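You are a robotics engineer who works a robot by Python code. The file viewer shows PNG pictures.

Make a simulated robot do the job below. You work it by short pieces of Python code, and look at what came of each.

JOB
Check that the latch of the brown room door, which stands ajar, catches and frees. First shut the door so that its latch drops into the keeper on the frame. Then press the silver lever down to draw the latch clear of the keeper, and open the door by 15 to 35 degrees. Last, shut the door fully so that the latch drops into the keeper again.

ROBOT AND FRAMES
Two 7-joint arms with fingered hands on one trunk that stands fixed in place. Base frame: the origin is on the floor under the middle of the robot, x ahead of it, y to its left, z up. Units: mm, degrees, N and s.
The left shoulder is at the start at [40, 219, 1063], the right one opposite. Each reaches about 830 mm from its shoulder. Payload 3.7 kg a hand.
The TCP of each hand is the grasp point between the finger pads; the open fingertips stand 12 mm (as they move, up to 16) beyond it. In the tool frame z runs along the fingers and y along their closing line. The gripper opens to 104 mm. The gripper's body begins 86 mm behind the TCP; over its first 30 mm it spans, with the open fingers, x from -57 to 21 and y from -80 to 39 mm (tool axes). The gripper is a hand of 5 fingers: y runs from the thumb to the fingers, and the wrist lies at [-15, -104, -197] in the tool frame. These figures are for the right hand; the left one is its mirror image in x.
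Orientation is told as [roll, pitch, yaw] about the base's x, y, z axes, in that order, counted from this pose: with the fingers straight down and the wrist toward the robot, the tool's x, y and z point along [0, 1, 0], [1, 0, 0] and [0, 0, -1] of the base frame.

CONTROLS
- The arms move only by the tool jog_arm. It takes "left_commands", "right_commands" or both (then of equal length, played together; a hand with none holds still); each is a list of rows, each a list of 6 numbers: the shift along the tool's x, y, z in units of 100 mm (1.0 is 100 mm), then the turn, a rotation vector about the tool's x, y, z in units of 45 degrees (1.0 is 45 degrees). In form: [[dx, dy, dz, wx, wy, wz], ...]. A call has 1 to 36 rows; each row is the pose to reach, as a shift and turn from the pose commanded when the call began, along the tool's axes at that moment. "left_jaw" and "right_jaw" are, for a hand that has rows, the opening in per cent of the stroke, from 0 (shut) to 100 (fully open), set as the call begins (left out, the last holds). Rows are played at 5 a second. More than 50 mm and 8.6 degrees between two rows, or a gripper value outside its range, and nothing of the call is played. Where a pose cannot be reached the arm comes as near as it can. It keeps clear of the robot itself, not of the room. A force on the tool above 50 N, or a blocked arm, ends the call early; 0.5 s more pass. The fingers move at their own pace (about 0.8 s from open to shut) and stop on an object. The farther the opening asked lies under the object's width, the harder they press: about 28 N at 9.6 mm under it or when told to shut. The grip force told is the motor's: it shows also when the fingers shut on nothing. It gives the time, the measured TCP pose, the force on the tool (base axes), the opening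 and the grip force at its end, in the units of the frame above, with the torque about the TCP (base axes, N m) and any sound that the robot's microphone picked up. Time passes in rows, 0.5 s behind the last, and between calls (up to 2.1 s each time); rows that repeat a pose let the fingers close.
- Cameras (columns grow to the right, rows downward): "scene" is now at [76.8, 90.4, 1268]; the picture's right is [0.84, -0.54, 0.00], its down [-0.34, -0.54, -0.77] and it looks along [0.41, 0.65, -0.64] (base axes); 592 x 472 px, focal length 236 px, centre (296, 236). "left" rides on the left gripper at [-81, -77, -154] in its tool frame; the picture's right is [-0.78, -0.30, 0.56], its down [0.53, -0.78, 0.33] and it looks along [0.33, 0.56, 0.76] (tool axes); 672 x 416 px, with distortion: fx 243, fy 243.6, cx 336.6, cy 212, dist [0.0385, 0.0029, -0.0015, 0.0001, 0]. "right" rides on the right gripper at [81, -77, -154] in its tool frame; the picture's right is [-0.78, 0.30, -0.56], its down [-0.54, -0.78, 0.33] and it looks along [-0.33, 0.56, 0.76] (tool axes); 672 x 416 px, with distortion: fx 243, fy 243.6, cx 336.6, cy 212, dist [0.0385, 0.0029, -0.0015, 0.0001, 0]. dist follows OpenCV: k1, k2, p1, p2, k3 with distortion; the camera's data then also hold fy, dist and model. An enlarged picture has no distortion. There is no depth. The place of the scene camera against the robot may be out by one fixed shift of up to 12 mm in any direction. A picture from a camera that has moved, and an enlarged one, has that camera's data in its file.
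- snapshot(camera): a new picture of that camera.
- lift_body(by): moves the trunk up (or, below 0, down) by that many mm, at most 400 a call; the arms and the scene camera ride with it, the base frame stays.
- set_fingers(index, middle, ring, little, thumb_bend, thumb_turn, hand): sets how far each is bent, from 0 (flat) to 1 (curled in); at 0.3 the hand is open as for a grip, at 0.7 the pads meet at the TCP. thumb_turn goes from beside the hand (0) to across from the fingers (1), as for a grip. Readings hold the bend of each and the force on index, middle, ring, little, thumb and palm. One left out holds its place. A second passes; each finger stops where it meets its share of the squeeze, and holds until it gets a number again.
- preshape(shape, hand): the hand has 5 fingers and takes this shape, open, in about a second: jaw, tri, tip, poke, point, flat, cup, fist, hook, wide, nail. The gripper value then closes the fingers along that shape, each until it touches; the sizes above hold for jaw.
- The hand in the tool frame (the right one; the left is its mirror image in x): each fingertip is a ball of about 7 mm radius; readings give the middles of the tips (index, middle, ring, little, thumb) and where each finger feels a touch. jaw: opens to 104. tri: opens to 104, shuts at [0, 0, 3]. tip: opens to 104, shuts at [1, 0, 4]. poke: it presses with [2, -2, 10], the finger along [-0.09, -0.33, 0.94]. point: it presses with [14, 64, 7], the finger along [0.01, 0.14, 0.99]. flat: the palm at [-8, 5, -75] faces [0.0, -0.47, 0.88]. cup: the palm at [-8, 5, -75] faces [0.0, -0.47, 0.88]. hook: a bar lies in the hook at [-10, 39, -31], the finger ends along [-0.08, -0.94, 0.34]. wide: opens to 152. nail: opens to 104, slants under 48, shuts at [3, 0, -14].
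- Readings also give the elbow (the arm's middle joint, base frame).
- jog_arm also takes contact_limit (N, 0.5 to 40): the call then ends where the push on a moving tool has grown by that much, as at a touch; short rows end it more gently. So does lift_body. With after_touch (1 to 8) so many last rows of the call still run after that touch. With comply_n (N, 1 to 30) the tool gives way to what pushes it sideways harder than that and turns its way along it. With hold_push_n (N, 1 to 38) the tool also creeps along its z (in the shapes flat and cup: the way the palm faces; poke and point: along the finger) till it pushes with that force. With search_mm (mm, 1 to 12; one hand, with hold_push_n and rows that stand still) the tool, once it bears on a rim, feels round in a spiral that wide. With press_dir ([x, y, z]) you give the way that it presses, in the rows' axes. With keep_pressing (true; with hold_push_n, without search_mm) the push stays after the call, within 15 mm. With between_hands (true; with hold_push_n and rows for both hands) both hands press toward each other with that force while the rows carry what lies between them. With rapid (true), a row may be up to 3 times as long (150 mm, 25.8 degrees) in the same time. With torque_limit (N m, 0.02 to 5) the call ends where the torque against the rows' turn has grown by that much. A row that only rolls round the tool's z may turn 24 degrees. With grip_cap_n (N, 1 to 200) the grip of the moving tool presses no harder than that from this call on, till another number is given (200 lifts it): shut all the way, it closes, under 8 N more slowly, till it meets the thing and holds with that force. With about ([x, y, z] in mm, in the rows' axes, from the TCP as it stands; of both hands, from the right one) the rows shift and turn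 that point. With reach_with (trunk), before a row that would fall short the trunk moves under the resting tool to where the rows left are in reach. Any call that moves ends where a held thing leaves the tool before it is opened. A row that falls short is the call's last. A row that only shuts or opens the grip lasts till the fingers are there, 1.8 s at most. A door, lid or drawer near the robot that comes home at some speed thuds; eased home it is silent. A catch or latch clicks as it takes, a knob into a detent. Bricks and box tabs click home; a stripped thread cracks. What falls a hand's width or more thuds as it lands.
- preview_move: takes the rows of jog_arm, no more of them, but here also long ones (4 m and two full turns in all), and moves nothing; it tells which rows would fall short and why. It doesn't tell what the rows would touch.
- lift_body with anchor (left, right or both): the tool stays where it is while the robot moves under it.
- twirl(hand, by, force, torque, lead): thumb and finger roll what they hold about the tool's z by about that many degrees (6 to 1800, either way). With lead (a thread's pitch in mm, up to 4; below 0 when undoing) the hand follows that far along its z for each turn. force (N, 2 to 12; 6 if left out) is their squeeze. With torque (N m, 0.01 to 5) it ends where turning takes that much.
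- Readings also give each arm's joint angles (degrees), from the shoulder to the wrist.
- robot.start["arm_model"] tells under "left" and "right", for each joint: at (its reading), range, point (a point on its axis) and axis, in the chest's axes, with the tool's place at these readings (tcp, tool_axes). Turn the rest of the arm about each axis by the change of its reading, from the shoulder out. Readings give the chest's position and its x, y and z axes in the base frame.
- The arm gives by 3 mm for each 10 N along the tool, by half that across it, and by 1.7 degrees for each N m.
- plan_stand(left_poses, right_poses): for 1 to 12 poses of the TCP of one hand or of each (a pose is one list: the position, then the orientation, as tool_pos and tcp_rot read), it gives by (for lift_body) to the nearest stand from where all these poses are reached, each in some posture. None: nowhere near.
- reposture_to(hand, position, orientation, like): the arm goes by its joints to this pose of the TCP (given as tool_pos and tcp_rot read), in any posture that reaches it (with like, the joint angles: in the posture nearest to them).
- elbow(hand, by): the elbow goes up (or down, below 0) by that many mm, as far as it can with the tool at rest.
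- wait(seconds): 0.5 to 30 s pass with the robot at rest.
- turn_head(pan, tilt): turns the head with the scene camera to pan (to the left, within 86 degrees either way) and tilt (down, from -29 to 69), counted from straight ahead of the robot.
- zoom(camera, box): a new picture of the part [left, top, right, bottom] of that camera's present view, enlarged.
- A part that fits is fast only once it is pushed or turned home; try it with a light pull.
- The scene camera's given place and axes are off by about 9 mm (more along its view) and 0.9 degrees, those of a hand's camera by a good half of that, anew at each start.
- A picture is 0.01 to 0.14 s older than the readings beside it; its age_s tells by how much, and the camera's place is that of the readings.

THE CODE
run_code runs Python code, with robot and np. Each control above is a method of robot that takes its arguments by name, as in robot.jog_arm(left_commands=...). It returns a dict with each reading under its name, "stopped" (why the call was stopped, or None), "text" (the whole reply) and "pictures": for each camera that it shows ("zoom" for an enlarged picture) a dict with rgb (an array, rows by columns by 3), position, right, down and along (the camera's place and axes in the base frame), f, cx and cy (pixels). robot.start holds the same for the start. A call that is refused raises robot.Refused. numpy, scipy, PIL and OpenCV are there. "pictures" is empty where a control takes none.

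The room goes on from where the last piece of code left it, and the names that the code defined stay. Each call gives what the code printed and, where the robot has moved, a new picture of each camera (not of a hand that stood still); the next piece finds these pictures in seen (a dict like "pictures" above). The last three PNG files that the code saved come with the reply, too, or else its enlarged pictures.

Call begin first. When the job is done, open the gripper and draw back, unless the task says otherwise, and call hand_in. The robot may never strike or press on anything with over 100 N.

Request:
begin()

```text
The code runs in /workdir/runs/start0.
time: 0.0
left_tool_pos: [341.2, 375.3, 1133.4]
left_tcp_rot: [-0.2, 0.0, 0.0]
left_wrist_force: [-0.2, 0.3, 0.3]
left_ft_torque: [-0.02, -0.02, 0.01]
left_gripper_width: 103.6
left_grasp_force: 0.0
left_shape: jaw
left_bend: [0.3, 0.3, 0.3, 0.3, 0.3, 0.97]
left_finger forces: [0.0, 0.0, 0.1, 0.0, 0.0, 0.1]
left_fingertips: [[-5.7, 57.8, 2.4], [11.0, 59.8, 4.4], [28.3, 59.6, -0.6], [43.4, 57.1, -18.9], [0.1, -58.6, 2.1]]
left_joint angles: [23.4, 114.5, 16.4, 112.5, 112.6, -82.4, 27.4]
left_elbow: [3.0, 505.3, 1196.1]
right_tool_pos: [463.6, 30.8, 1126.1]
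right_tcp_rot: [0.0, 0.0, 0.0]
right_wrist_force: [-0.3, 0.5, 0.1]
right_ft_torque: [0.0, -0.05, 0.0]
right_gripper_width: 103.6
right_grasp_force: 0.1
right_shape: jaw
right_bend: [0.3, 0.3, 0.3, 0.3, 0.3, 0.97]
right_finger forces: [0.1, 0.1, 0.1, 0.0, 0.0, 0.0]
right_fingertips: [[6.3, 58.4, 2.9], [-10.6, 58.3, 4.0], [-27.8, 58.4, 0.0], [-43.9, 57.1, -18.7], [0.8, -58.9, 1.6]]
right_joint angles: [118.9, 10.3, -76.1, 86.1, -99.0, 101.7, -106.1]
right_elbow: [315.0, -258.9, 1221.9]
trunk travel left (down, up): [-300.0, 171.0]
chest position: [1.0, 2.0, 1062.1]
chest axes: [[1.0, 0.0, -0.0006], [0.0, 1.0, -0.0019], [0.0006, 0.0019, 1.0]]
head pan, tilt: [57.5, 39.6]
at 0 s; pictures: scene, right, left
```

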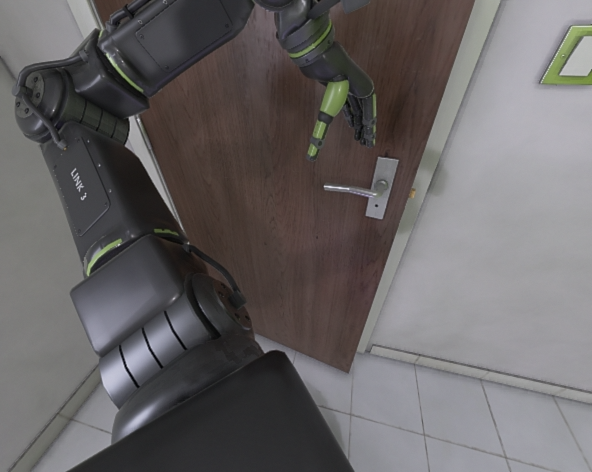

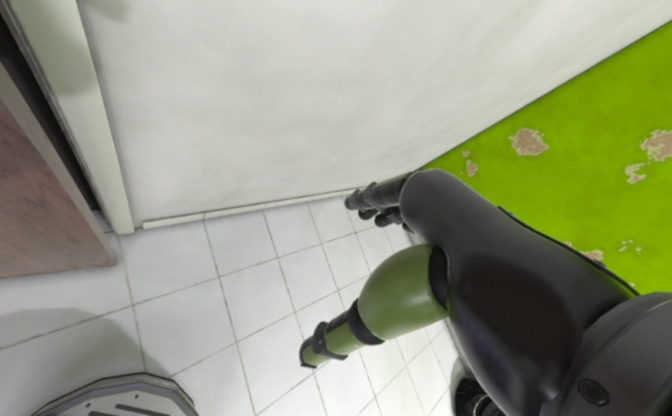

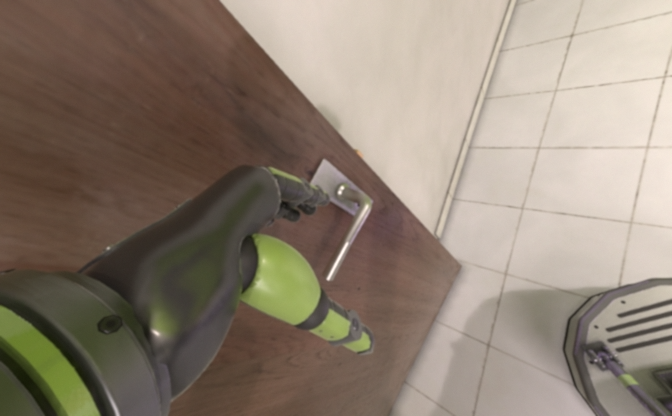

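```python
import numpy as np, json
print(robot.start.keys())
for k,p in robot.start['pictures'].items():
    print(k,{a:b for a,b in p.items() if a!='rgb'})
print(robot.start['arm_model'])
z1=robot.zoom(camera='scene',box=[310,130,430,230])
z2=robot.zoom(camera='left',box=[280,130,440,290])
print(z1['text'])
```

```text
dict_keys(['stopped', 'text', 'time', 'left_tool_pos', 'left_tcp_rot', 'left_wrist_force', 'left_ft_torque', 'left_gripper_width', 'left_grasp_force', 'left_shape', 'left_bend', 'left_finger forces', 'left_fingertips', 'left_joint angles', 'left_elbow', 'right_tool_pos', 'right_tcp_rot', 'right_wrist_force', 'right_ft_torque', 'right_gripper_width', 'right_grasp_force', 'right_shape', 'right_bend', 'right_finger forces', 'right_fingertips', 'right_joint angles', 'right_elbow', 'trunk travel left (down, up)', 'chest position', 'chest axes', 'head pan, tilt', 'pictures', 'arm_model'])
scene {'position': array([  76.8,   90.4, 1268. ]), 'right': array([ 8.436e-01, -5.369e-01,  5.000e-04]), 'down': array([-0.3431, -0.5397, -0.7688]), 'along': array([ 0.413 ,  0.6484, -0.6395]), 'f': 235.6, 'cx': 296.0, 'cy': 236.0, 'age_s': 0.035}
right {'position': array([ 387.4,  112.1, 1280.6]), 'right': array([ 0.2957, -0.7754,  0.5579]), 'down': array([-0.7781, -0.5344, -0.3303]), 'along': array([ 0.5542, -0.3364, -0.7614]), 'f': 243.0, 'cx': 336.6, 'cy': 212.0, 'fy': 243.6, 'dist': array([ 0.0385,  0.0029, -0.0015,  0.0001,  0.    ]), 'model': 'radial', 'age_s': 0.028}
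left {'position': array([ 262.7,  292. , 1287.4]), 'right': array([-0.2961, -0.7774, -0.5549]), 'down': array([-0.777 ,  0.5339, -0.3334]), 'along': array([ 0.5555,  0.3325, -0.7622]), 'f': 243.0, 'cx': 336.6, 'cy': 212.0, 'fy': 243.6, 'dist': array([ 0.0385,  0.0029, -0.0015,  0.0001,  0.    ]), 'model': 'radial', 'age_s': 0.031}
{'left': {'at': [23.42, 114.53, 16.37, 112.54, 112.64, -82.39, 27.42], 'range': [[-66.0, 170.0], [-23.0, 147.0], [-147.0, 147.0], [2.0, 144.0], [-164.0, 164.0], [-115.0, 115.0], [-172.0, 172.0]], 'point': [[39.3, 148.6, 0.9], [39.3, 217.1, 1.0], [23.6, 303.6, 37.4], [2.5, 503.1, 134.7], [78.7, 476.1, 186.2], [234.4, 385.0, 270.4], [267.5, 385.1, 226.5]], 'axis': [[0.0, -1.0, -0.0019], [0.9174, -0.0008, 0.398], [0.1652, -0.909, -0.3826], [0.6059, 0.3997, -0.6879], [-0.7821, 0.4575, -0.4231], [-0.3677, -0.8869, -0.2795], [-0.6023, -0.0019, 0.7983]], 'slides': [False, False, False, False, False, False, False], 'tcp': [339.0, 370.5, 73.2], 'tool_axes': [[0.0, 1.0, 0.0025], [1.0, 0.0, 0.0006], [0.0006, 0.0025, -1.0]]}, 'right': {'at': [118.87, 10.35, -76.14, 86.06, -98.97, 101.66, -106.09], 'range': [[-66.0, 170.0], [-23.0, 147.0], [-147.0, 147.0], [2.0, 144.0], [-164.0, 164.0], [-115.0, 115.0], [-172.0, 172.0]], 'point': [[39.3, -152.6, 0.3], [39.3, -221.2, 0.2], [121.3, -238.3, 45.4], [313.2, -259.3, 156.8], [339.4, -176.2, 196.6], [358.5, 10.9, 261.9], [391.6, 11.0, 217.9]], 'axis': [[0.0, -1.0, -0.0019], [0.4833, 0.0017, -0.8754], [0.8612, -0.1805, 0.4751], [-0.5069, -0.2372, 0.8287], [0.096, 0.9399, 0.3278], [-0.7672, 0.2797, -0.5773], [0.6017, 0.002, -0.7987]], 'slides': [False, False, False, False, False, False, False], 'tcp': [462.9, 26.5, 64.7], 'tool_axes': [[0.0009, 1.0, 0.0031], [1.0, -0.0009, -0.0001], [-0.0001, 0.0031, -1.0]]}}
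4.72 times; it has an f, cx and cy of its own
at 0 s; pictures: 002_zoom.png, 003_zoom.png
```

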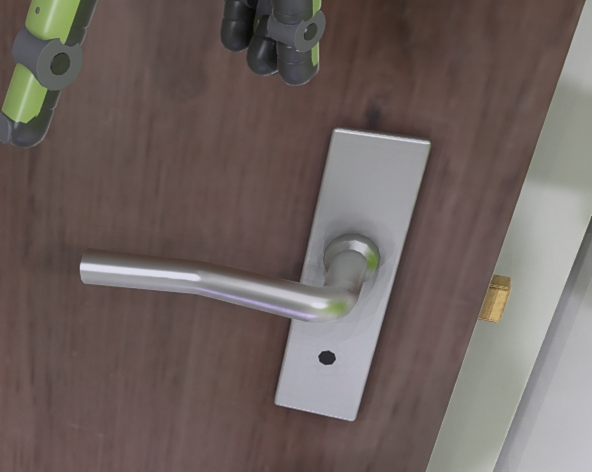

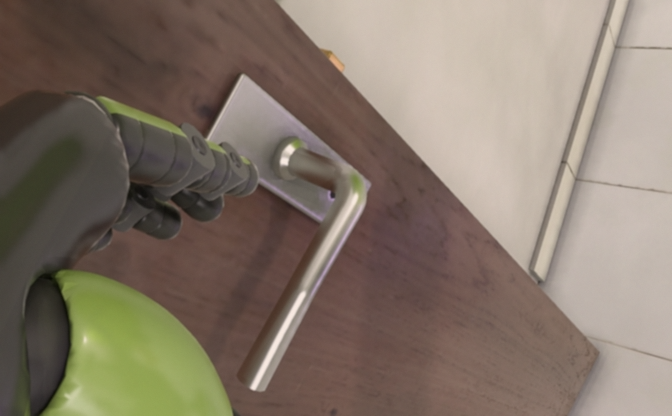

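```python
import cv2
from scipy.spatial.transform import Rotation as Rot
np.set_printoptions(precision=1,suppress=True)
def ray(p,u,v):
    if 'dist' in p and p.get('dist') is not None:
        K=np.array([[p['f'],0,p['cx']],[0,p.get('fy',p['f']),p['cy']],[0,0,1.]])
        xy=cv2.undistortPoints(np.array([[[u,v]]],float),K,np.array(p['dist'],float))[0,0]
    else:
        xy=[(u-p['cx'])/p['f'],(v-p['cy'])/p['f']]
    d=xy[0]*np.array(p['right'])+xy[1]*np.array(p['down'])+np.array(p['along'])
    return np.array(p['position'],float),d/np.linalg.norm(d)
def tri(*obs):
    A=np.zeros((3,3));b=np.zeros(3);rs=[]
    for p,u,v in obs:
        o,d=ray(p,u,v);M=np.eye(3)-np.outer(d,d);A+=M;b+=M@o;rs.append((o,M))
    X=np.linalg.solve(A,b)
    return X,[round(float(np.linalg.norm(M@(X-o))),1) for o,M in rs]
def onz(p,u,v,z=0):
    o,d=ray(p,u,v);return o+d*(z-o[2])/d[2]
def proj(p,X):
    r=np.array(X,float)-p['position']
    c=np.array([r@p['right'],r@p['down'],r@p['along']])
    if 'dist' in p and p.get('dist') is not None:
        K=np.array([[p['f'],0,p['cx']],[0,p.get('fy',p['f']),p['cy']],[0,0,1.]])
        return cv2.projectPoints(c[None],np.zeros(3),np.zeros(3),K,np.array(p['dist'],float))[0][0,0]
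    return np.array([p['cx']+p['f']*c[0]/c[2],p['cy']+p['f']*c[1]/c[2]])
S0=robot.start['pictures']
a=z1['pictures']['zoom'];b=z2['pictures']['zoom']
for n,pa,pb in [('tip',(82,267),(252,384)),('elbow',(338,303),(352,187)),('rose',(352,258),(290,158)),('plateTR',(431,141),(243,74)),('plateBR',(354,421),(371,186)),('key',(327,357),(332,195)),('latch',(510,278),(331,51))]:
    print(n,*tri((a,*pa),(b,*pb)))
print('doorcorner',onz(S0['scene'],349,373,8),onz(S0['left'],461,265,8),onz(S0['right'],117,265,8))
print('door bottom',onz(S0['scene'],256,334,8),onz(S0['left'],406,382,8),onz(S0['right'],0,279,8))
print('skirt',onz(S0['scene'],371,354),onz(S0['scene'],591,404),onz(S0['right'],143,229),onz(S0['right'],345,195),onz(S0['left'],440,238),onz(S0['left'],516,3))
print('frame',onz(S0['scene'],357,351),onz(S0['scene'],365,353),onz(S0['right'],117,233),onz(S0['right'],134,233))
print('left wall',onz(S0['scene'],100,385),onz(S0['scene'],30,471))
```

```text
tip [ 378.8  452.  1021.1] [2.4, 2.4]
elbow [ 443.   359.1 1026.1] [4.2, 4.2]
rose [ 481.8  384.6 1025.4] [3.2, 3.2]
plateTR [ 495.4  370.  1082.4] [2.8, 2.8]
plateBR [496.3 371.  935.9] [4.4, 4.4]
key [485. 388. 969.] [4.3, 4.3]
latch [ 533.6  337.3 1021. ] [3.6, 3.6]
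doorcorner [544.5 338.3   8. ] [536.  354.1   8. ] [513.1 333.1   8. ]
door bottom [243.7 766.9   8. ] [196.1 828.6   8. ] [364.5 539.    8. ]
skirt [707.7 346.8   0. ] [1384.9 -346.2    0. ] [671.7 353.8   0. ] [1489.2 -468.3    0. ] [696.6 367.9   0. ] [1696.7 -656.3    0. ]
frame [656.6 397.8   0. ] [684.9 367.5   0. ] [616.9 410.6   0. ] [642.9 367.7   0. ]
left wall [-492.7  939.1    0. ] [-717.8  735.9    0. ]
at 0 s; pictures: none, as the robot has not moved
```

```python
from PIL import Image
def save(p,n): Image.fromarray(np.asarray(p['rgb']).astype(np.uint8)).save(n)
def snap(c): 
    r=robot.snapshot(camera=c); return r['pictures'][c]
robot.turn_head(pan=85,tilt=0); H1=snap('scene'); save(H1,'h1.png')
robot.turn_head(pan=0,tilt=30); H2=snap('scene'); save(H2,'h2.png')
robot.turn_head(pan=85,tilt=35); H3=snap('scene'); save(H3,'h3.png')
r=robot.turn_head(pan=45,tilt=25)
print(r['text'])
```

```text
time: 6.9
left_tool_pos: [341.3, 375.7, 1133.1]
left_tcp_rot: [-0.2, 0.1, 0.0]
left_wrist_force: [-0.2, 0.6, 1.1]
left_ft_torque: [-0.02, -0.05, 0.0]
left_gripper_width: 103.6
left_grasp_force: 0.1
left_shape: jaw
left_bend: [0.3, 0.3, 0.3, 0.3, 0.3, 0.97]
left_finger forces: [0.1, 0.0, 0.0, 0.1, 0.0, 0.1]
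left_fingertips: [[-5.7, 57.8, 2.4], [11.0, 59.8, 4.4], [28.3, 59.6, -0.6], [43.4, 57.1, -18.9], [0.1, -58.6, 2.1]]
left_joint angles: [23.4, 114.5, 16.3, 112.5, 112.6, -82.4, 27.4]
left_elbow: [3.4, 508.3, 1198.5]
right_tool_pos: [463.8, 31.2, 1126.2]
right_tcp_rot: [-0.1, 0.0, 0.0]
right_wrist_force: [0.6, -0.3, -0.1]
right_ft_torque: [-0.02, 0.0, 0.0]
right_gripper_width: 103.6
right_grasp_force: 0.0
right_shape: jaw
right_bend: [0.3, 0.3, 0.3, 0.3, 0.3, 0.97]
right_finger forces: [0.1, 0.0, 0.0, 0.1, 0.1, 0.0]
right_fingertips: [[6.3, 58.4, 2.9], [-10.6, 58.3, 4.0], [-27.8, 58.4, 0.0], [-43.9, 57.1, -18.7], [0.8, -58.9, 1.6]]
right_joint angles: [118.9, 10.2, -76.2, 85.9, -99.0, 101.7, -106.2]
right_elbow: [313.3, -256.9, 1217.6]
trunk travel left (down, up): [-300.0, 171.0]
chest position: [1.1, 2.0, 1062.1]
chest axes: [[1.0, 0.0, -0.0006], [0.0, 1.0, -0.0019], [0.0006, 0.0019, 1.0]]
head pan, tilt: [44.9, 25.0]
at 7 s; pictures: scene, h1.png, h2.png, h3.png
```

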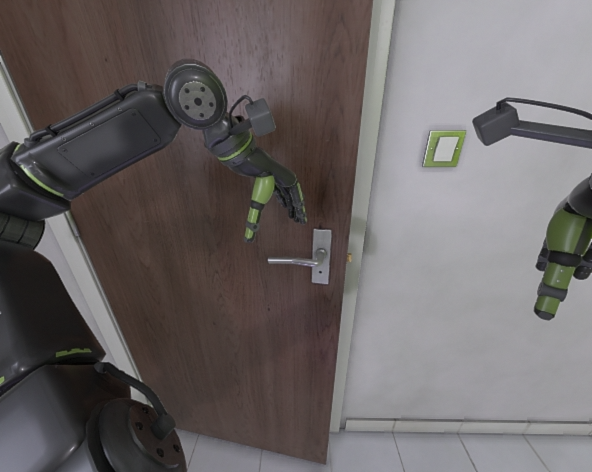

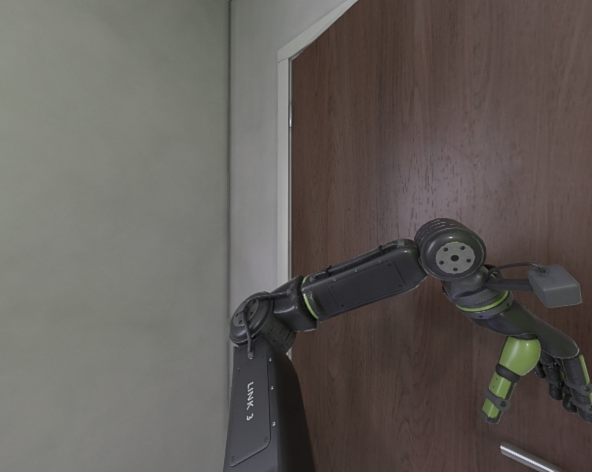

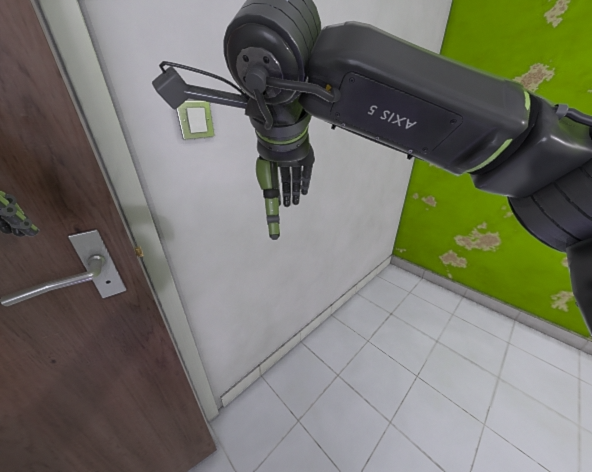

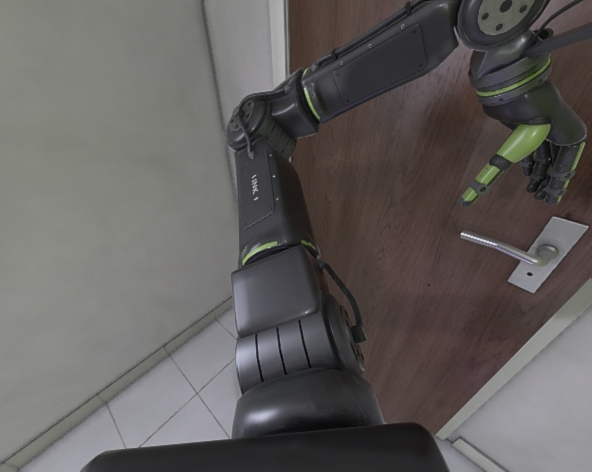

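```python
H4=seen['scene']
def onplane(p,u,v,P,n):
    o,d=ray(p,u,v);return o+d*((np.array(P)-o)@n)/(d@n)
def dirs(a):
    a=np.radians(a); t=np.array([np.cos(a),np.sin(a),0]); n=np.array([-np.sin(a),np.cos(a),0]); return t,n
t0,n0=dirs(-54.5)
P0=np.array([497,372,1000.])
for v in (60,120,200,270,350): print(onplane(H1,291,v,P0,n0))
print(onplane(H3,289,10,P0,n0),onplane(H4,133,385,P0,n0),onplane(H4,0,57,P0,n0))
print('tip',tri((a,82,267),(H2,2,302),(H3,461,235),(H4,268,261),(b,252,384)))
print('edge',onplane(H4,373,5,P0,n0),onplane(H4,326,463,P0,n0),onplane(a,478,318,P0,n0))
print('switch',tri((H2,198,120),(H4,445,149),(S0['scene'],585,55)))
R0=np.array([[0,1,0],[1,0,0],[0,0,-1.]]).T
def rpy2R(r): return Rot.from_euler('xyz',r,degrees=True).as_matrix()@R0
def R2rpy(R): return Rot.from_matrix(R@R0.T).as_euler('xyz',degrees=True)
def toolR(ang,down=0,roll=0):
    # z toward door (door direction ang), tilted down; y up; roll = lever pressed angle
    t,n=dirs(ang); up=np.array([0,0,1.])
    d=np.radians(down)
    z=n*np.cos(d)-up*np.sin(d); y=up*np.cos(d)+n*np.sin(d); x=np.cross(y,z)
    R=np.array([x,y,z]).T
    return Rot.from_rotvec(-n*np.radians(roll)).as_matrix()@R
print(toolR(-54.5),R2rpy(toolR(-54.5,20)))
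for dn in (0,15,30,45):
    poses=[]
    for ang,pos,roll in [(-54.5,[410,410,1023],0),(-45.5,[495,485,1023],0),(-45.5,[505,475,975],40),(-68,[270,335,1023],0),(-54.5,[330,350,1023],0)]:
        poses.append(list(pos)+list(R2rpy(toolR(ang,dn,roll))))
    print(dn,robot.plan_stand(left_poses=poses)['text'])
```

```text
[  86.7  947.2 1966.4]
[  86.7  947.3 1755. ]
[  86.5  947.5 1472.8]
[  86.4  947.6 1225.5]
[ 86.3 947.8 942.5]
[  87.4  946.3 1405.6] [ 67.4 974.3 350.6] [  93.1  938.2 1424.3]
tip (array([ 385.7,  456. , 1015.8]), [1.0, 8.5, 2.2, 0.4, 6.1])
edge [ 522.3  336.5 1463.7] [525.4 332.2  56.8] [ 522.7  336.  1005.6]
switch (array([ 837.4,  268.9, 1242.2]), [4.2, 0.4, 4.6])
[[-0.6  0.   0.8]
 [ 0.8  0.   0.6]
 [ 0.   1.   0. ]] [  0.  -70.   35.5]
solution.py:74: UserWarning: Gimbal lock detected. Setting third angle to zero since it is not possible to uniquely determine all angles.
0 by: 100.0
15 by: None
30 by: -300.0
45 by: -200.0
at 7 s; pictures: scene
```

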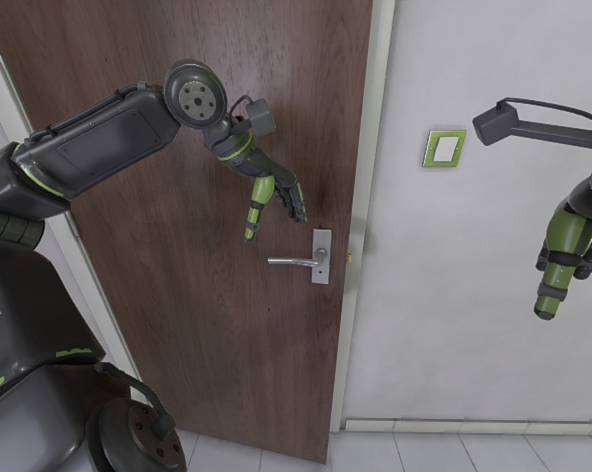

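```python
import warnings; warnings.filterwarnings('ignore')
from scipy.optimize import least_squares
AM=robot.start['arm_model']['left']
at=np.array(AM['at']);rng=np.array(AM['range']);PT=np.array(AM['point']);AX=np.array(AM['axis']);AX/=np.linalg.norm(AX,axis=1)[:,None]
TA=np.array(AM['tool_axes']).T; TA=Rot.from_matrix(TA).as_matrix()
def fk(q,cz=1062.):
    R=np.eye(3);p=np.zeros(3);pts=[]
    for i in range(7):
        pts.append(R@PT[i]+p)
        Ri=Rot.from_rotvec(AX[i]*np.radians(q[i]-at[i])).as_matrix()
        p=p+R@(PT[i]-Ri@PT[i]);R=R@Ri
    c=np.array([1,2,cz])
    return R@np.array(AM['tcp'])+p+c,R@TA,np.array(pts)+c
def ik(P,R,q0,cz=1062.,w=0.02):
    def f(q):
        p,Rr,_=fk(q,cz)
        return np.r_[p-P,Rot.from_matrix(Rr@R.T).as_rotvec()*300,w*(q-q0)]
    s=least_squares(f,np.clip(q0,rng[:,0]+4,rng[:,1]-4),bounds=(rng[:,0]+3,rng[:,1]-3),max_nfev=60)
    return s.x,np.linalg.norm(s.fun[:6])
HG=np.array([86,947,0.]); TS=687; ZS=1021; NL=-49; RG=72
UP=np.array([0,0,1.])
def grip_pose(ang,down,roll,back=0,rg=None):
    t,n=dirs(ang); S=HG+t*TS+n*NL+UP*ZS
    Rr=Rot.from_rotvec(-n*np.radians(roll)).as_matrix()
    R=toolR(ang,down,roll)
    return S+Rr@(-t*(rg or RG))-R[:,2]*back,R
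print(grip_pose(-45.5,45,0)[0],grip_pose(-45.5,45,40)[0])
path=[(-54.5,0,70),(-54.5,0,0),(-45.5,0,0),(-45.5,20,0),(-45.5,45,0),(-50,45,0),(-50,0,0),(-58,0,0),(-67,0,0),(-67,0,60)]
for dn in (30,45,60,75):
  for by in (-280,-200,-100,0,150):
    q=at.copy();errs=[];mar=[];qs=[]
    for ang,roll,back in path:
        P,R=grip_pose(ang,dn,roll,back); q,e=ik(P,R,q,1062+by);errs.append(e);qs.append(q)
        mar.append(np.minimum(q-rng[:,0],rng[:,1]-q).min())
    print(dn,by,np.round(errs),np.round(mar),qs[2])
```

```text
[ 482.1  474.  1021. ] [493.9 462.  974.7]
30 -280 [0. 0. 0. 0. 0. 0. 0. 0. 0. 0.] [17. 18. 19. 24. 26. 17. 24. 13.  6. 11.] [  0.8 128.   24.1 110.1  38.6 -74.6  85.9]
30 -200 [ 2.  0.  0.  0.  0.  0.  0. 15. 48. 32.] [ 3.  5. 23. 20. 19.  8. 14.  3.  3.  3.] [ -3.4 119.5  21.7 120.7  26.8 -81.7  92.4]
30 -100 [ 67.  39.   0.   0.   0.   0.   0.  71. 116. 107.] [ 3.  3. 15. 14. 12.  4.  5.  3.  3.  3.] [-38.5 101.   48.8 128.8   5.8 -90.9  87.8]
30 0 [108.  48.   0.   0.   0.   0.   0.  85. 132. 153.] [3. 3. 4. 3. 3. 4. 3. 3. 3. 3.] [-62.   99.5  52.2 129.9  -9.4 -93.9 100.3]
30 150 [38.  0.  0.  0.  0.  0.  0.  3. 35. 64.] [ 3.  8. 25. 29. 36. 26. 16.  3.  3.  3.] [  1.7  57.9 -21.5 118.7 -43.9 -79.8  90.9]
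45 -280 [0. 0. 0. 0. 0. 0. 0. 0. 0. 0.] [10. 15. 10. 18. 28. 22. 16. 22. 18. 22.] [  2.4 137.3  21.   98.6  64.  -68.1  76.1]
45 -200 [0. 0. 0. 0. 0. 0. 0. 0. 3. 0.] [18. 15. 19. 27. 21. 12. 23. 10.  3.  9.] [  0.4 127.7  20.3 111.7  51.2 -74.3  85.7]
45 -100 [10.  6.  0.  0.  0.  0.  0. 33. 75. 54.] [ 3.  3. 21. 17. 15.  4. 11.  3.  3.  3.] [ -9.5 113.8  22.7 123.1  34.  -83.2  92.3]
45 0 [ 64.  39.   0.   0.   0.   0.   0.  73. 129. 125.] [ 3.  3. 16. 14.  7.  5.  5.  3.  3.  3.] [-47.   99.8  48.6 128.2  14.1 -89.4  93.2]
45 150 [ 71.   5.   0.   0.   0.   0.   0.  35.  77. 117.] [ 3.  3. 21. 23. 29. 20. 11.  3.  3.  3.] [  2.9  55.4 -10.4 122.9 -22.1 -79.9  75.3]
60 -280 [0. 0. 0. 0. 0. 0. 0. 0. 0. 0.] [ 3.  9.  4. 13. 26. 31.  9. 14. 20. 13.] [ -1.3 143.3  20.8  83.4  87.5 -68.6  60.3]
60 -200 [0. 0. 0. 0. 0. 0. 0. 0. 0. 0.] [11. 17. 11. 23. 28. 20. 21. 22. 14. 17.] [  0.2 136.   17.7  99.1  76.  -68.3  73.6]
60 -100 [ 0.  0.  0.  0.  0.  0.  0.  0. 31.  1.] [16. 12. 23. 25. 19. 10. 21.  6.  3.  3.] [ -3.7 124.4  16.7 113.2  59.1 -72.9  86.5]
60 0 [ 7.  5.  0.  0.  0.  0.  0. 35. 92. 74.] [ 3.  3. 23. 19. 17.  8. 12.  3.  3.  3.] [-12.4 117.   12.9 121.5  43.  -74.7  99.2]
60 150 [ 49.   6.   0.   0.   0.   0.   0.  42. 105. 135.] [ 3.  3. 22. 22. 27. 18. 12.  3.  3.  3.] [ 17.7  69.5 -21.7 121.6   5.8 -85.6  79.8]
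75 -280 [0. 0. 0. 0. 0. 0. 0. 0. 0. 0.] [ 3. 11.  5. 17. 34. 39. 10. 16. 12.  9.] [-13.1 142.2  35.2  63.8  95.5 -83.6  45.2]
75 -200 [0. 0. 0. 0. 0. 0. 0. 0. 0. 0.] [ 5. 11.  6. 17. 35. 31.  8. 13. 19. 12.] [ -5.  141.3  17.6  83.3  98.3 -70.5  57.3]
75 -100 [0. 0. 0. 0. 0. 0. 0. 0. 0. 0.] [16. 22. 15. 30. 29. 20.  6.  8.  7.  7.] [ -5.3 131.8  14.8 100.1  83.5 -67.6  72.6]
75 0 [ 0.  0.  0.  0.  0.  0.  0.  0. 48. 21.] [17. 13. 26. 28. 25. 16. 22.  5.  3.  3.] [-11.8 121.3  14.4 110.8  66.3 -68.2  85.5]
75 150 [ 0.  0.  0.  0.  0.  0.  0. 15. 90. 95.] [ 4.  7. 28. 27. 31. 22. 18.  3.  3.  3.] [ 31.4  72.2 -27.4 115.3  28.1 -87.1  73.6]
at 7 s; pictures: none, as the robot has not moved
```

```python
ST={}
def upd(r,show=True):
    ST['r']=r
    if show:
        print('t',r.get('time'),'stopped:',r['stopped'])
        for k in ('left_tool_pos','left_tcp_rot','left_wrist_force','left_ft_torque','left_gripper_width','left_grasp_force','left_finger forces','left_joint angles','left_elbow','chest position'):
            print('  ',k,r.get(k))
        for l in r['text'].split('\n'):
            if not l.startswith(('left_','right_','time','trunk','chest','head')) or 'touch' in l or 'mean' in l: print('  >',l)
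    return r
def cur(h='left'):
    r=ST['r'];return np.array(r[h+'_tool_pos'],float),rpy2R(r[h+'_tcp_rot'])
def rows_of(poses,P0,R0_):
    return [list(map(float,np.r_[R0_.T@(P-P0)/100,np.degrees(Rot.from_matrix(R0_.T@R).as_rotvec())/45])) for P,R in poses]
def line(P0,R0_,P1,R1,step=15,astep=4):
    rv=Rot.from_matrix(R0_.T@R1).as_rotvec()
    n=int(max(1,np.ceil(np.linalg.norm(P1-P0)/step),np.ceil(np.degrees(np.linalg.norm(rv))/astep)))
    return [(P0+(P1-P0)*k/n,R0_@Rot.from_rotvec(rv*k/n).as_matrix()) for k in range(1,n+1)]
def goto(P,R,h='left',step=15,astep=4,preview=False,show=True,**kw):
    P0,R0_=cur(h); rows=rows_of(line(P0,R0_,np.array(P,float),R,step,astep),P0,R0_)
    if preview: 
        print(robot.preview_move(**{h+'_commands':rows})['text']);return
    return upd(robot.jog_arm(**{h+'_commands':rows},**kw),show)
def doorco(P,ang):
    t,n=dirs(ang);d=np.array(P)-HG;return np.array([d@t,d@n,d[2]])
def fromdoor(tt,nn,zz,ang):
    t,n=dirs(ang);return HG+t*tt+n*nn+UP*zz
upd(robot.lift_body(by=-90,anchor='left'))
print(doorco(cur()[0],-54.5))
Ppre=fromdoor(620,-85,1115,-54.5)
goto(Ppre,toolR(-54.5,65),preview=True)
```

```text
t 9.0 stopped: None
   left_tool_pos [341.3, 375.2, 1133.7]
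   left_tcp_rot [-0.2, 0.1, 0.0]
   left_wrist_force [0.7, 0.4, -0.8]
   left_ft_torque [0.01, 0.01, 0.02]
   left_gripper_width 103.6
   left_grasp_force 0.1
   left_finger forces [0.0, 0.0, 0.1, 0.0, 0.0, 0.0]
   left_joint angles [15.2, 126.2, 25.7, 95.6, 123.2, -86.4, 19.5]
   left_elbow [5.7, 470.5, 1168.8]
   chest position [-0.4, 1.1, 974.6]
[ 613.8 -124.2 1133.7]
every row is in reach
left fingertips at the last pose, as now bent (base frame): [[423.0, 418.0, 1138.0], [414.0, 432.0, 1137.0], [403.0, 446.0, 1141.0], [386.0, 452.0, 1157.0], [333.0, 361.0, 1089.0]]
at 9 s; pictures: scene, right
```

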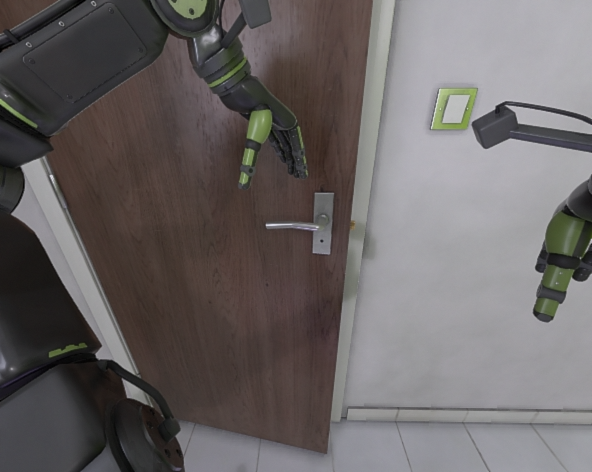

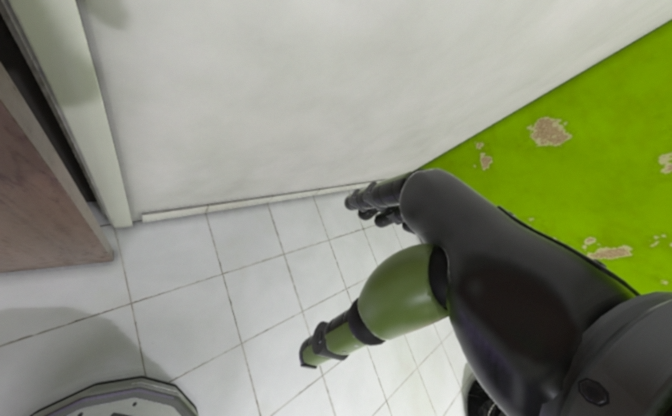

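```python
Ppre=fromdoor(620,-100,1110,-54.5)
goto(Ppre,toolR(-54.5,65),left_jaw=50,show=False)
upd(robot.lift_body(by=-80,anchor='left'),False)
goto(Ppre,toolR(-54.5,50),show=False)
upd(robot.lift_body(by=-65,anchor='left'))
upd(robot.turn_head(pan=48,tilt=10),False)
A1=robot.zoom(camera='scene',box=[230,120,400,260])['pictures']['zoom']
```

```text
t 17.0 stopped: None
   left_tool_pos [366.3, 383.6, 1109.9]
   left_tcp_rot [0.1, -40.2, 35.5]
   left_wrist_force [0.7, 1.1, 0.2]
   left_ft_torque [-0.03, 0.0, 0.03]
   left_gripper_width 51.6
   left_grasp_force 0.2
   left_finger forces [0.0, 0.0, 0.0, 0.1, 0.1, 0.0]
   left_joint angles [20.9, 138.9, 28.9, 106.5, 86.2, -77.9, 63.1]
   left_elbow [-33.8, 421.4, 1062.4]
   chest position [-0.6, 1.1, 829.0]
at 18 s; pictures: scene, right, left, 025_zoom.png
```

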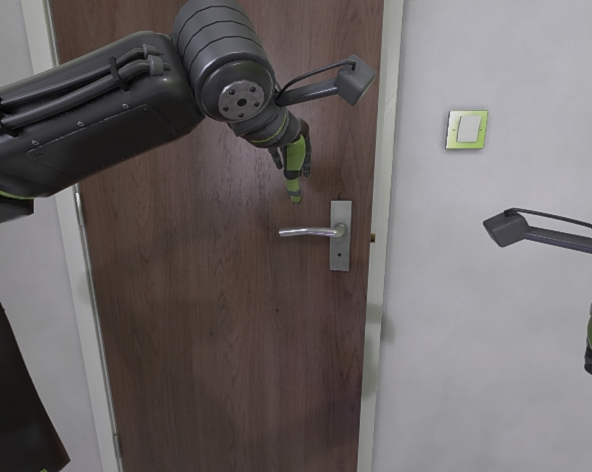

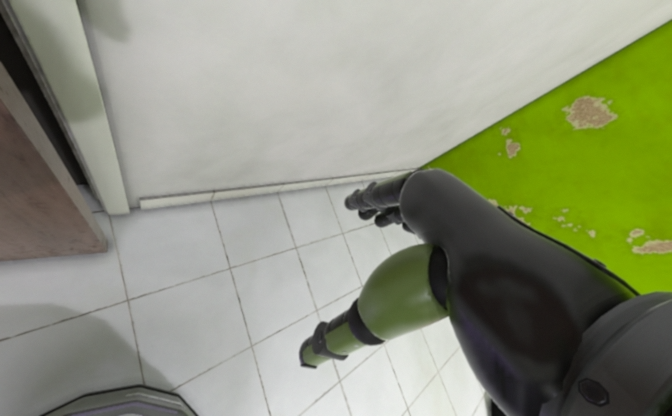

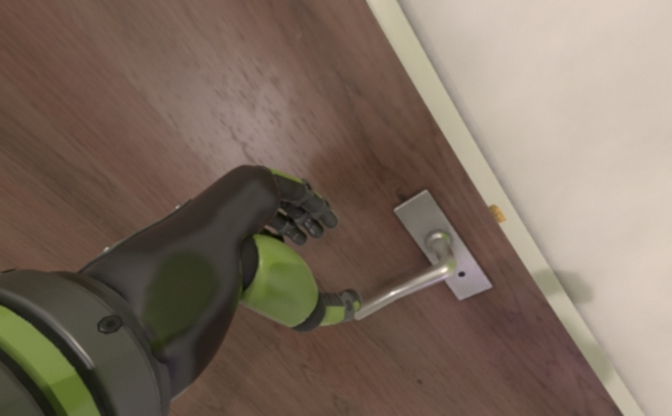

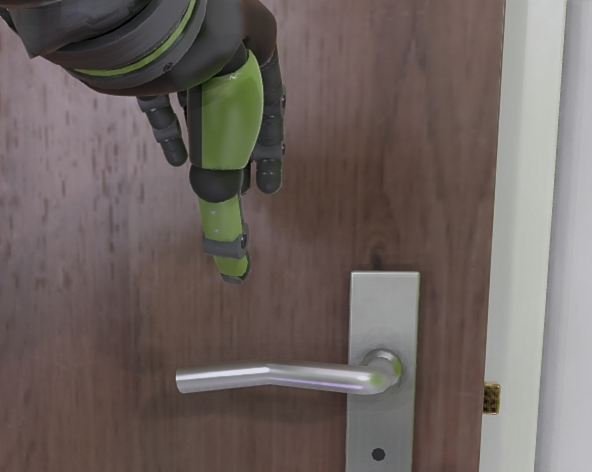

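```python
B1=robot.zoom(camera='left',box=[340,170,520,320])['pictures']['zoom']
L1=seen['left'];SC1=seen['scene']
print({k:v for k,v in B1.items() if k!='rgb'})
```

```text
{'position': array([ 283. ,  225. , 1178.5]), 'right': array([ 0.6, -0.6, -0.6]), 'down': array([-0.6,  0.2, -0.8]), 'along': array([ 0.6,  0.8, -0.2]), 'f': 679.0, 'cx': 80.6, 'cy': 116.7, 'age_s': 0.025}
at 18 s; pictures: 027_zoom.png
```

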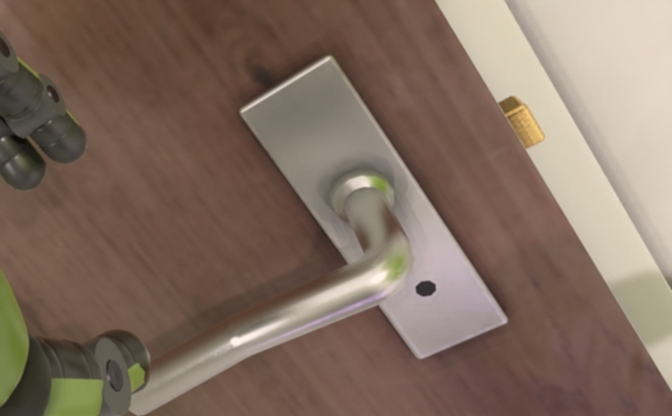

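```python
pts={'TR':[(b,243,74),(B1,331,55),(a,431,141),(A1,420,271)],
'BR':[(b,371,186),(B1,508,321),(a,354,421)],
'TL':[(B1,239,111),(a,333,128),(A1,351,271)],
'key':[(b,332,195),(B1,425,288),(a,327,357),(A1,378,454)],
'tip':[(b,252,384),(L1,357,317),(a,82,267),(A1,178,381)],
'bend':[(b,297,304),(B1,240,342),(a,198,277),(A1,268,375)],
'elbow':[(b,350,187),(B1,388,268),(a,338,303),(A1,374,380)],
'rose':[(b,290,158),(B1,362,196),(a,352,258),(A1,381,368)]}
for k,o in pts.items():
    X,e=tri(*o); s=f'{k} all {doorco(X,-54.5)} {e}'
    if o[1][0] is B1 or o[1][0] is L1:
        X,e=tri(*o[:2]); s+=f' hand {doorco(X,-54.5)} {e}'
    X,e=tri(*o[-2:]); s+=f' scene {doorco(X,-54.5)} {e}'
    print(s)
r=upd(robot.preshape(shape='fist',hand='left')); print(r['left_fingertips'])
```

```text
TR all [ 707.2   -1.3 1081.3] [2.2, 4.8, 3.5, 3.9] hand [ 703.6   -3.6 1081.5] [1.2, 1.2] scene [ 710.7    5.4 1081.2] [0.5, 0.5]
BR all [704.7  -4.  938.6] [2.4, 4.4, 6.7] hand [701.3  -4.2 938.1] [1.2, 1.2] scene [705.5 -23.2 953.7] [5.1, 5.1]
TL all [ 667.8   -4.7 1082.6] [5.1, 2.6, 3.5] scene [ 669.7    5.4 1080.9] [0.5, 0.5]
key all [686.1  -1.1 969.1] [3.5, 5.8, 5.2, 4.3] hand [681.5  -2.2 969.2] [1.2, 1.2] scene [690.5   6.2 966.9] [0.4, 0.4]
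tip all [ 572.9  -51.1 1020. ] [3.0, 5.4, 3.4, 3.7] hand [ 567.8  -48.2 1015.9] [2.7, 2.7] scene [ 573.5  -41.4 1016.9] [0.0, 0.0]
bend all [ 624.3  -54.  1026. ] [7.2, 3.9, 5.9, 5.8] hand [ 617.5  -50.3 1020.6] [1.1, 1.1] scene [ 627.7  -40.8 1022.3] [0.1, 0.1]
elbow all [ 684.7  -49.8 1023.9] [2.9, 6.5, 5.9, 3.8] hand [ 680.1  -50.5 1023.2] [2.0, 2.0] scene [ 688.9  -39.6 1021.5] [0.9, 0.9]
rose all [ 687.    -4.  1023.9] [2.1, 5.4, 4.4, 3.6] hand [ 683.2   -6.5 1025.1] [1.5, 1.5] scene [ 690.4    5.6 1021.8] [0.2, 0.2]
t 19.8 stopped: None
   left_tool_pos [366.4, 383.7, 1109.6]
   left_tcp_rot [0.0, -40.1, 35.5]
   left_wrist_force [0.4, 0.6, -0.6]
   left_ft_torque [0.01, 0.04, -0.02]
   left_gripper_width 0.0
   left_grasp_force 0.0
   left_finger forces [0.0, 0.0, 0.0, 0.0, 0.0, 0.0]
   left_joint angles [20.9, 138.9, 28.8, 106.6, 86.1, -77.9, 63.2]
   left_elbow [-32.4, 422.1, 1064.5]
   chest position [-0.6, 1.0, 829.0]
[[-4.9, -6.0, -56.2], [9.7, -7.9, -54.7], [25.0, -11.4, -57.1], [38.6, -11.3, -59.8], [-21.9, 20.4, -19.3]]
at 20 s; pictures: scene, left
```

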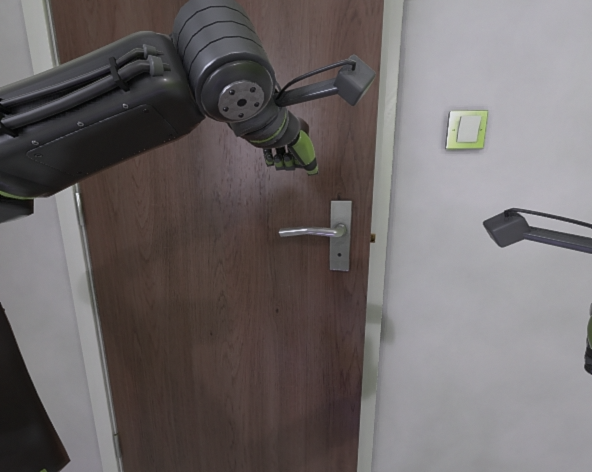

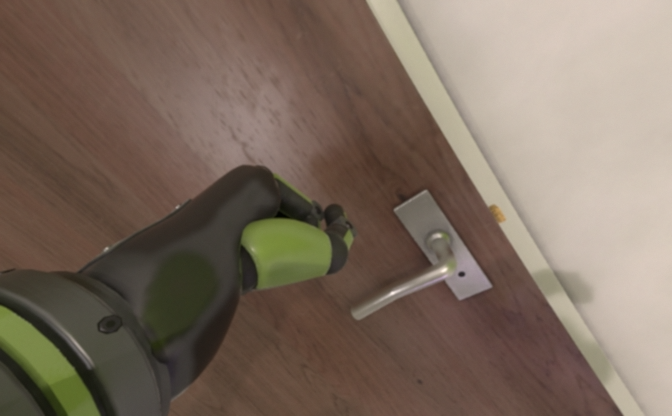

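```python
goto(fromdoor(620,-40,1110,-54.5),toolR(-54.5,45),show=False,contact_limit=5)
print(ST['r']['stopped'])
goto(fromdoor(620,-10,1110,-52.5),toolR(-52.5,45),step=4,contact_limit=6)
print(doorco(cur()[0],-54.5))
```

```text
None
t 25.9 stopped: None
   left_tool_pos [455.6, 449.3, 1109.7]
   left_tcp_rot [0.4, -45.2, 37.1]
   left_wrist_force [-0.2, 0.7, 0.4]
   left_ft_torque [-0.02, -0.01, 0.02]
   left_gripper_width 0.0
   left_grasp_force 0.1
   left_finger forces [0.0, 0.1, 0.1, 0.0, 0.1, 0.0]
   left_joint angles [7.1, 135.2, 27.5, 96.9, 70.5, -68.2, 64.2]
   left_elbow [28.3, 433.4, 1060.4]
   chest position [-0.2, 1.6, 827.6]
  > left joints allow a turn about the tool's z of: [120.0, -70.0]
[ 619.8   11.9 1109.7]
at 26 s; pictures: scene, left
```

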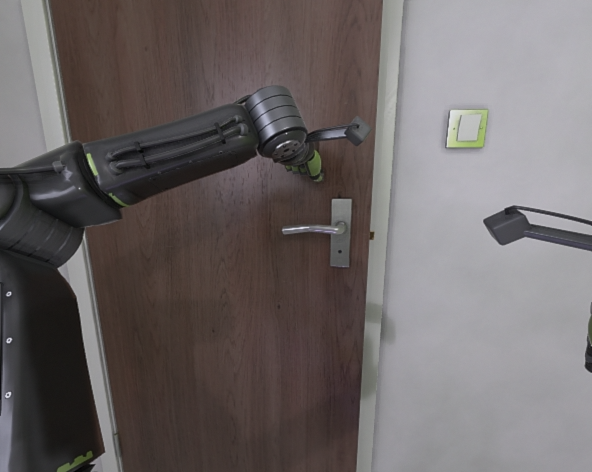

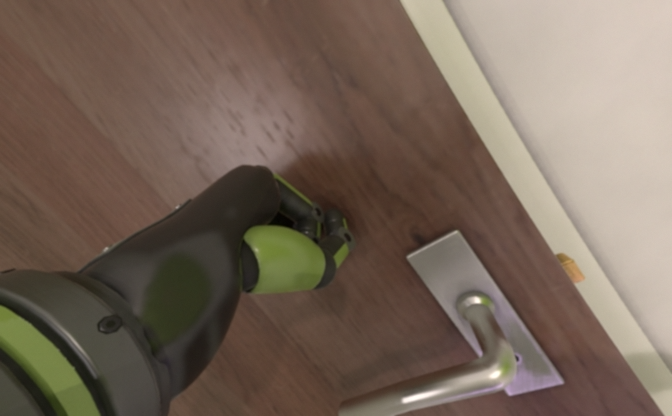

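```python
def play(poses,h='left',show=True,**kw):
    P0,R0_=cur(h)
    return upd(robot.jog_arm(**{h+'_commands':rows_of(poses,P0,R0_)},**kw),show)
play([(fromdoor(620,-10,1110,a_),toolR(a_,45)) for a_ in np.linspace(-52.25,-45.5,28)],contact_limit=8)
print(doorco(cur()[0],-45.5))
A2=robot.zoom(camera='scene',box=[270,160,410,280])['pictures']['zoom']
```

```text
t 32.6 stopped: None
   left_tool_pos [511.4, 498.2, 1111.1]
   left_tcp_rot [-0.2, -45.2, 45.1]
   left_wrist_force [0.0, -0.4, 0.3]
   left_ft_torque [-0.02, -0.01, 0.01]
   left_gripper_width 96.1
   left_grasp_force 0.0
   left_finger forces [0.1, 0.1, 0.1, 0.0, 0.1, 0.0]
   left_joint angles [-8.1, 136.5, 33.2, 82.3, 63.8, -68.5, 64.5]
   left_elbow [89.3, 430.9, 1060.6]
   chest position [0.1, 1.7, 828.0]
  > left joints allow a turn about the tool's z of: [100.0, -60.0]
[ 618.3  -11.2 1111.1]
at 33 s; pictures: scene, left, 034_zoom.png
```

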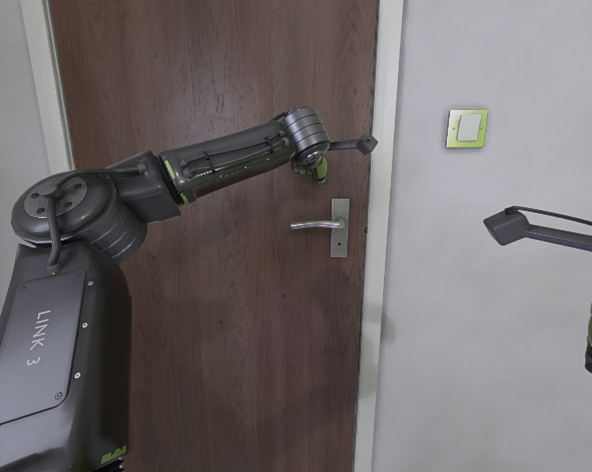

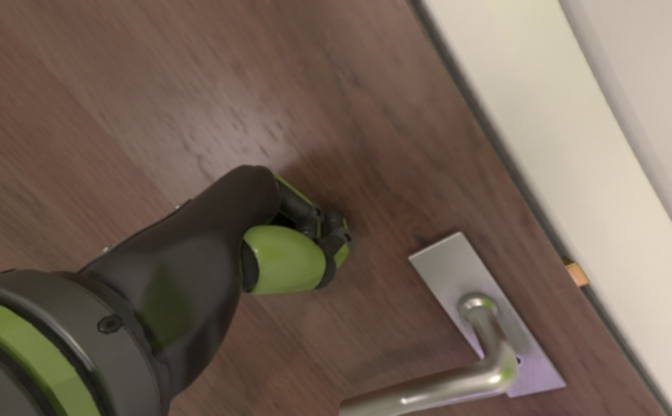

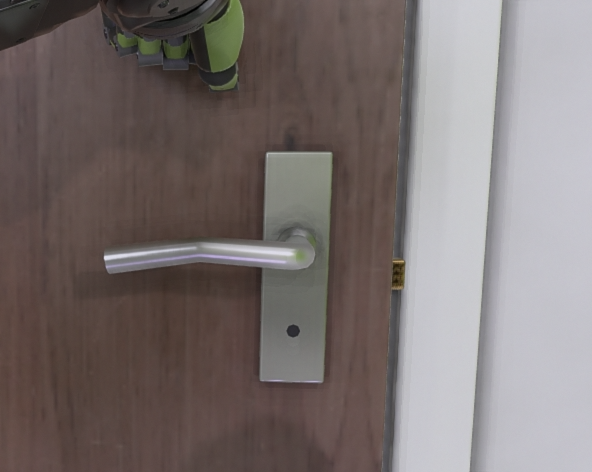

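```python
B2=robot.zoom(camera='left',box=[400,200,640,416])['pictures']['zoom']
play([(fromdoor(619,-11,1111,a_),toolR(-45,45)) for a_ in np.linspace(-45.35,-42.5,20)],contact_limit=15)
print(doorco(cur()[0],-45.5))
A3=robot.zoom(camera='scene',box=[270,160,410,280])['pictures']['zoom']
```

```text
t 35.2 stopped: stopped in row 10 (left hand): the force on the tool changed by as much as was asked; the commanded pose now lies on the row's line, as far along as the tool got
   left_tool_pos [519.2, 501.1, 1112.0]
   left_tcp_rot [0.1, -45.4, 44.3]
   left_wrist_force [-7.2, -5.3, -3.6]
   left_ft_torque [0.14, -0.12, -0.16]
   left_gripper_width 96.1
   left_grasp_force 0.1
   left_finger forces [0.0, 0.1, 0.1, 0.1, 8.6, 0.0]
   left_joint angles [-9.3, 136.6, 33.4, 80.6, 63.9, -67.0, 63.7]
   left_elbow [93.2, 430.1, 1061.1]
   chest position [-1.0, 0.7, 827.4]
  > left_touch: [-, -, -, -, [-15.9, 23.3, -11.4]]
  > left joints allow a turn about the tool's z of: [90.0, -60.0]
  > stopped in row 10 (left hand): the force on the tool changed by as much as was asked; the commanded pose now lies on the row's line, as far along as the tool got
[ 621.7   -3.6 1112. ]
at 35 s; pictures: scene, left, 036_zoom.png, 038_zoom.png
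```

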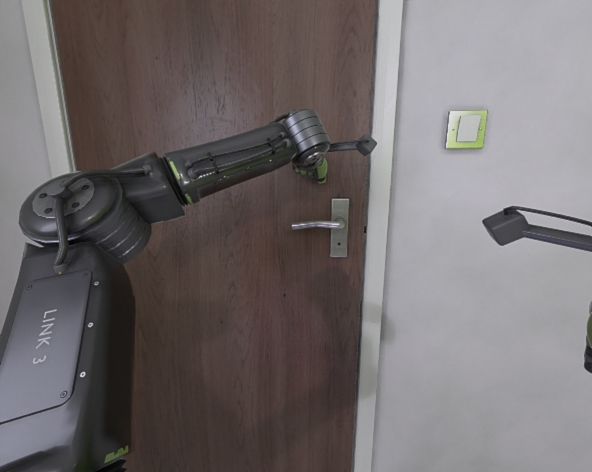

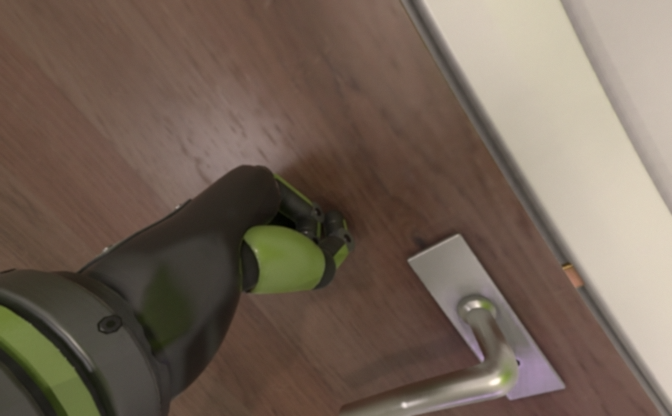

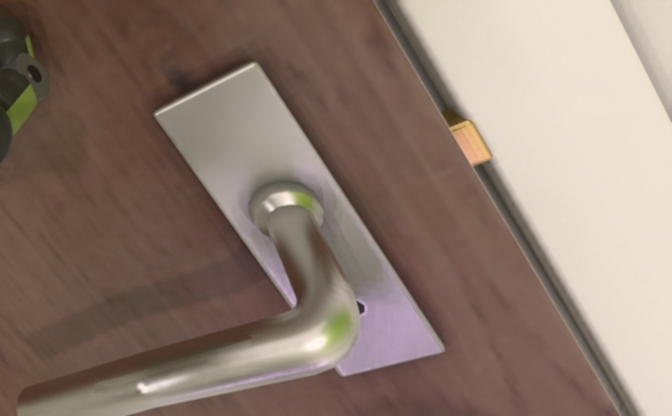

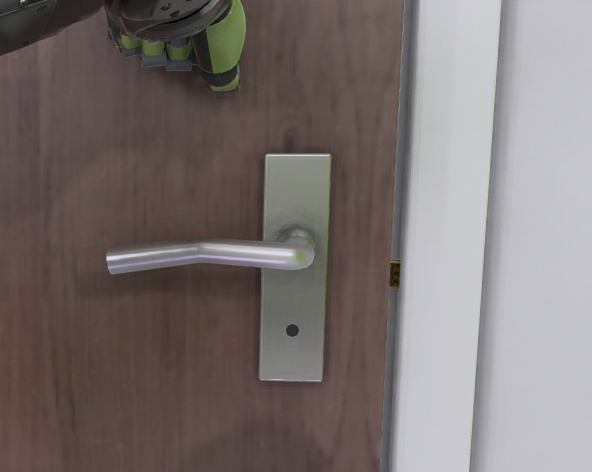

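```python
P,R=cur(); t1,n1=dirs(-44.5)
play([(P+n1*k*1.0,R) for k in range(1,23)],contact_limit=18)
print(doorco(cur()[0],-45.5))
A3=robot.zoom(camera='scene',box=[270,160,410,280])['pictures']['zoom']
B3=robot.zoom(camera='left',box=[400,200,640,416])['pictures']['zoom']
```

```text
t 37.9 stopped: stopped in row 11 (left hand): the force on the tool changed by as much as was asked; the commanded pose now lies on the row's line, as far along as the tool got
   left_tool_pos [519.7, 502.0, 1111.9]
   left_tcp_rot [0.2, -45.8, 43.7]
   left_wrist_force [-9.4, -7.1, -3.9]
   left_ft_torque [0.22, -0.22, -0.2]
   left_gripper_width 96.1
   left_grasp_force 0.0
   left_finger forces [0.0, 0.0, 0.0, 0.0, 12.3, 0.1]
   left_joint angles [-9.2, 136.2, 33.3, 80.9, 63.4, -66.4, 63.6]
   left_elbow [94.8, 431.1, 1060.1]
   chest position [-1.1, 0.7, 827.4]
  > left_touch: [-, -, -, -, [-17.2, 28.1, -14.3]]
  > left joints allow a turn about the tool's z of: [90.0, -60.0]
  > stopped in row 11 (left hand): the force on the tool changed by as much as was asked; the commanded pose now lies on the row's line, as far along as the tool got
[ 621.4   -2.6 1111.9]
at 38 s; pictures: scene, 041_zoom.png, 042_zoom.png
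```

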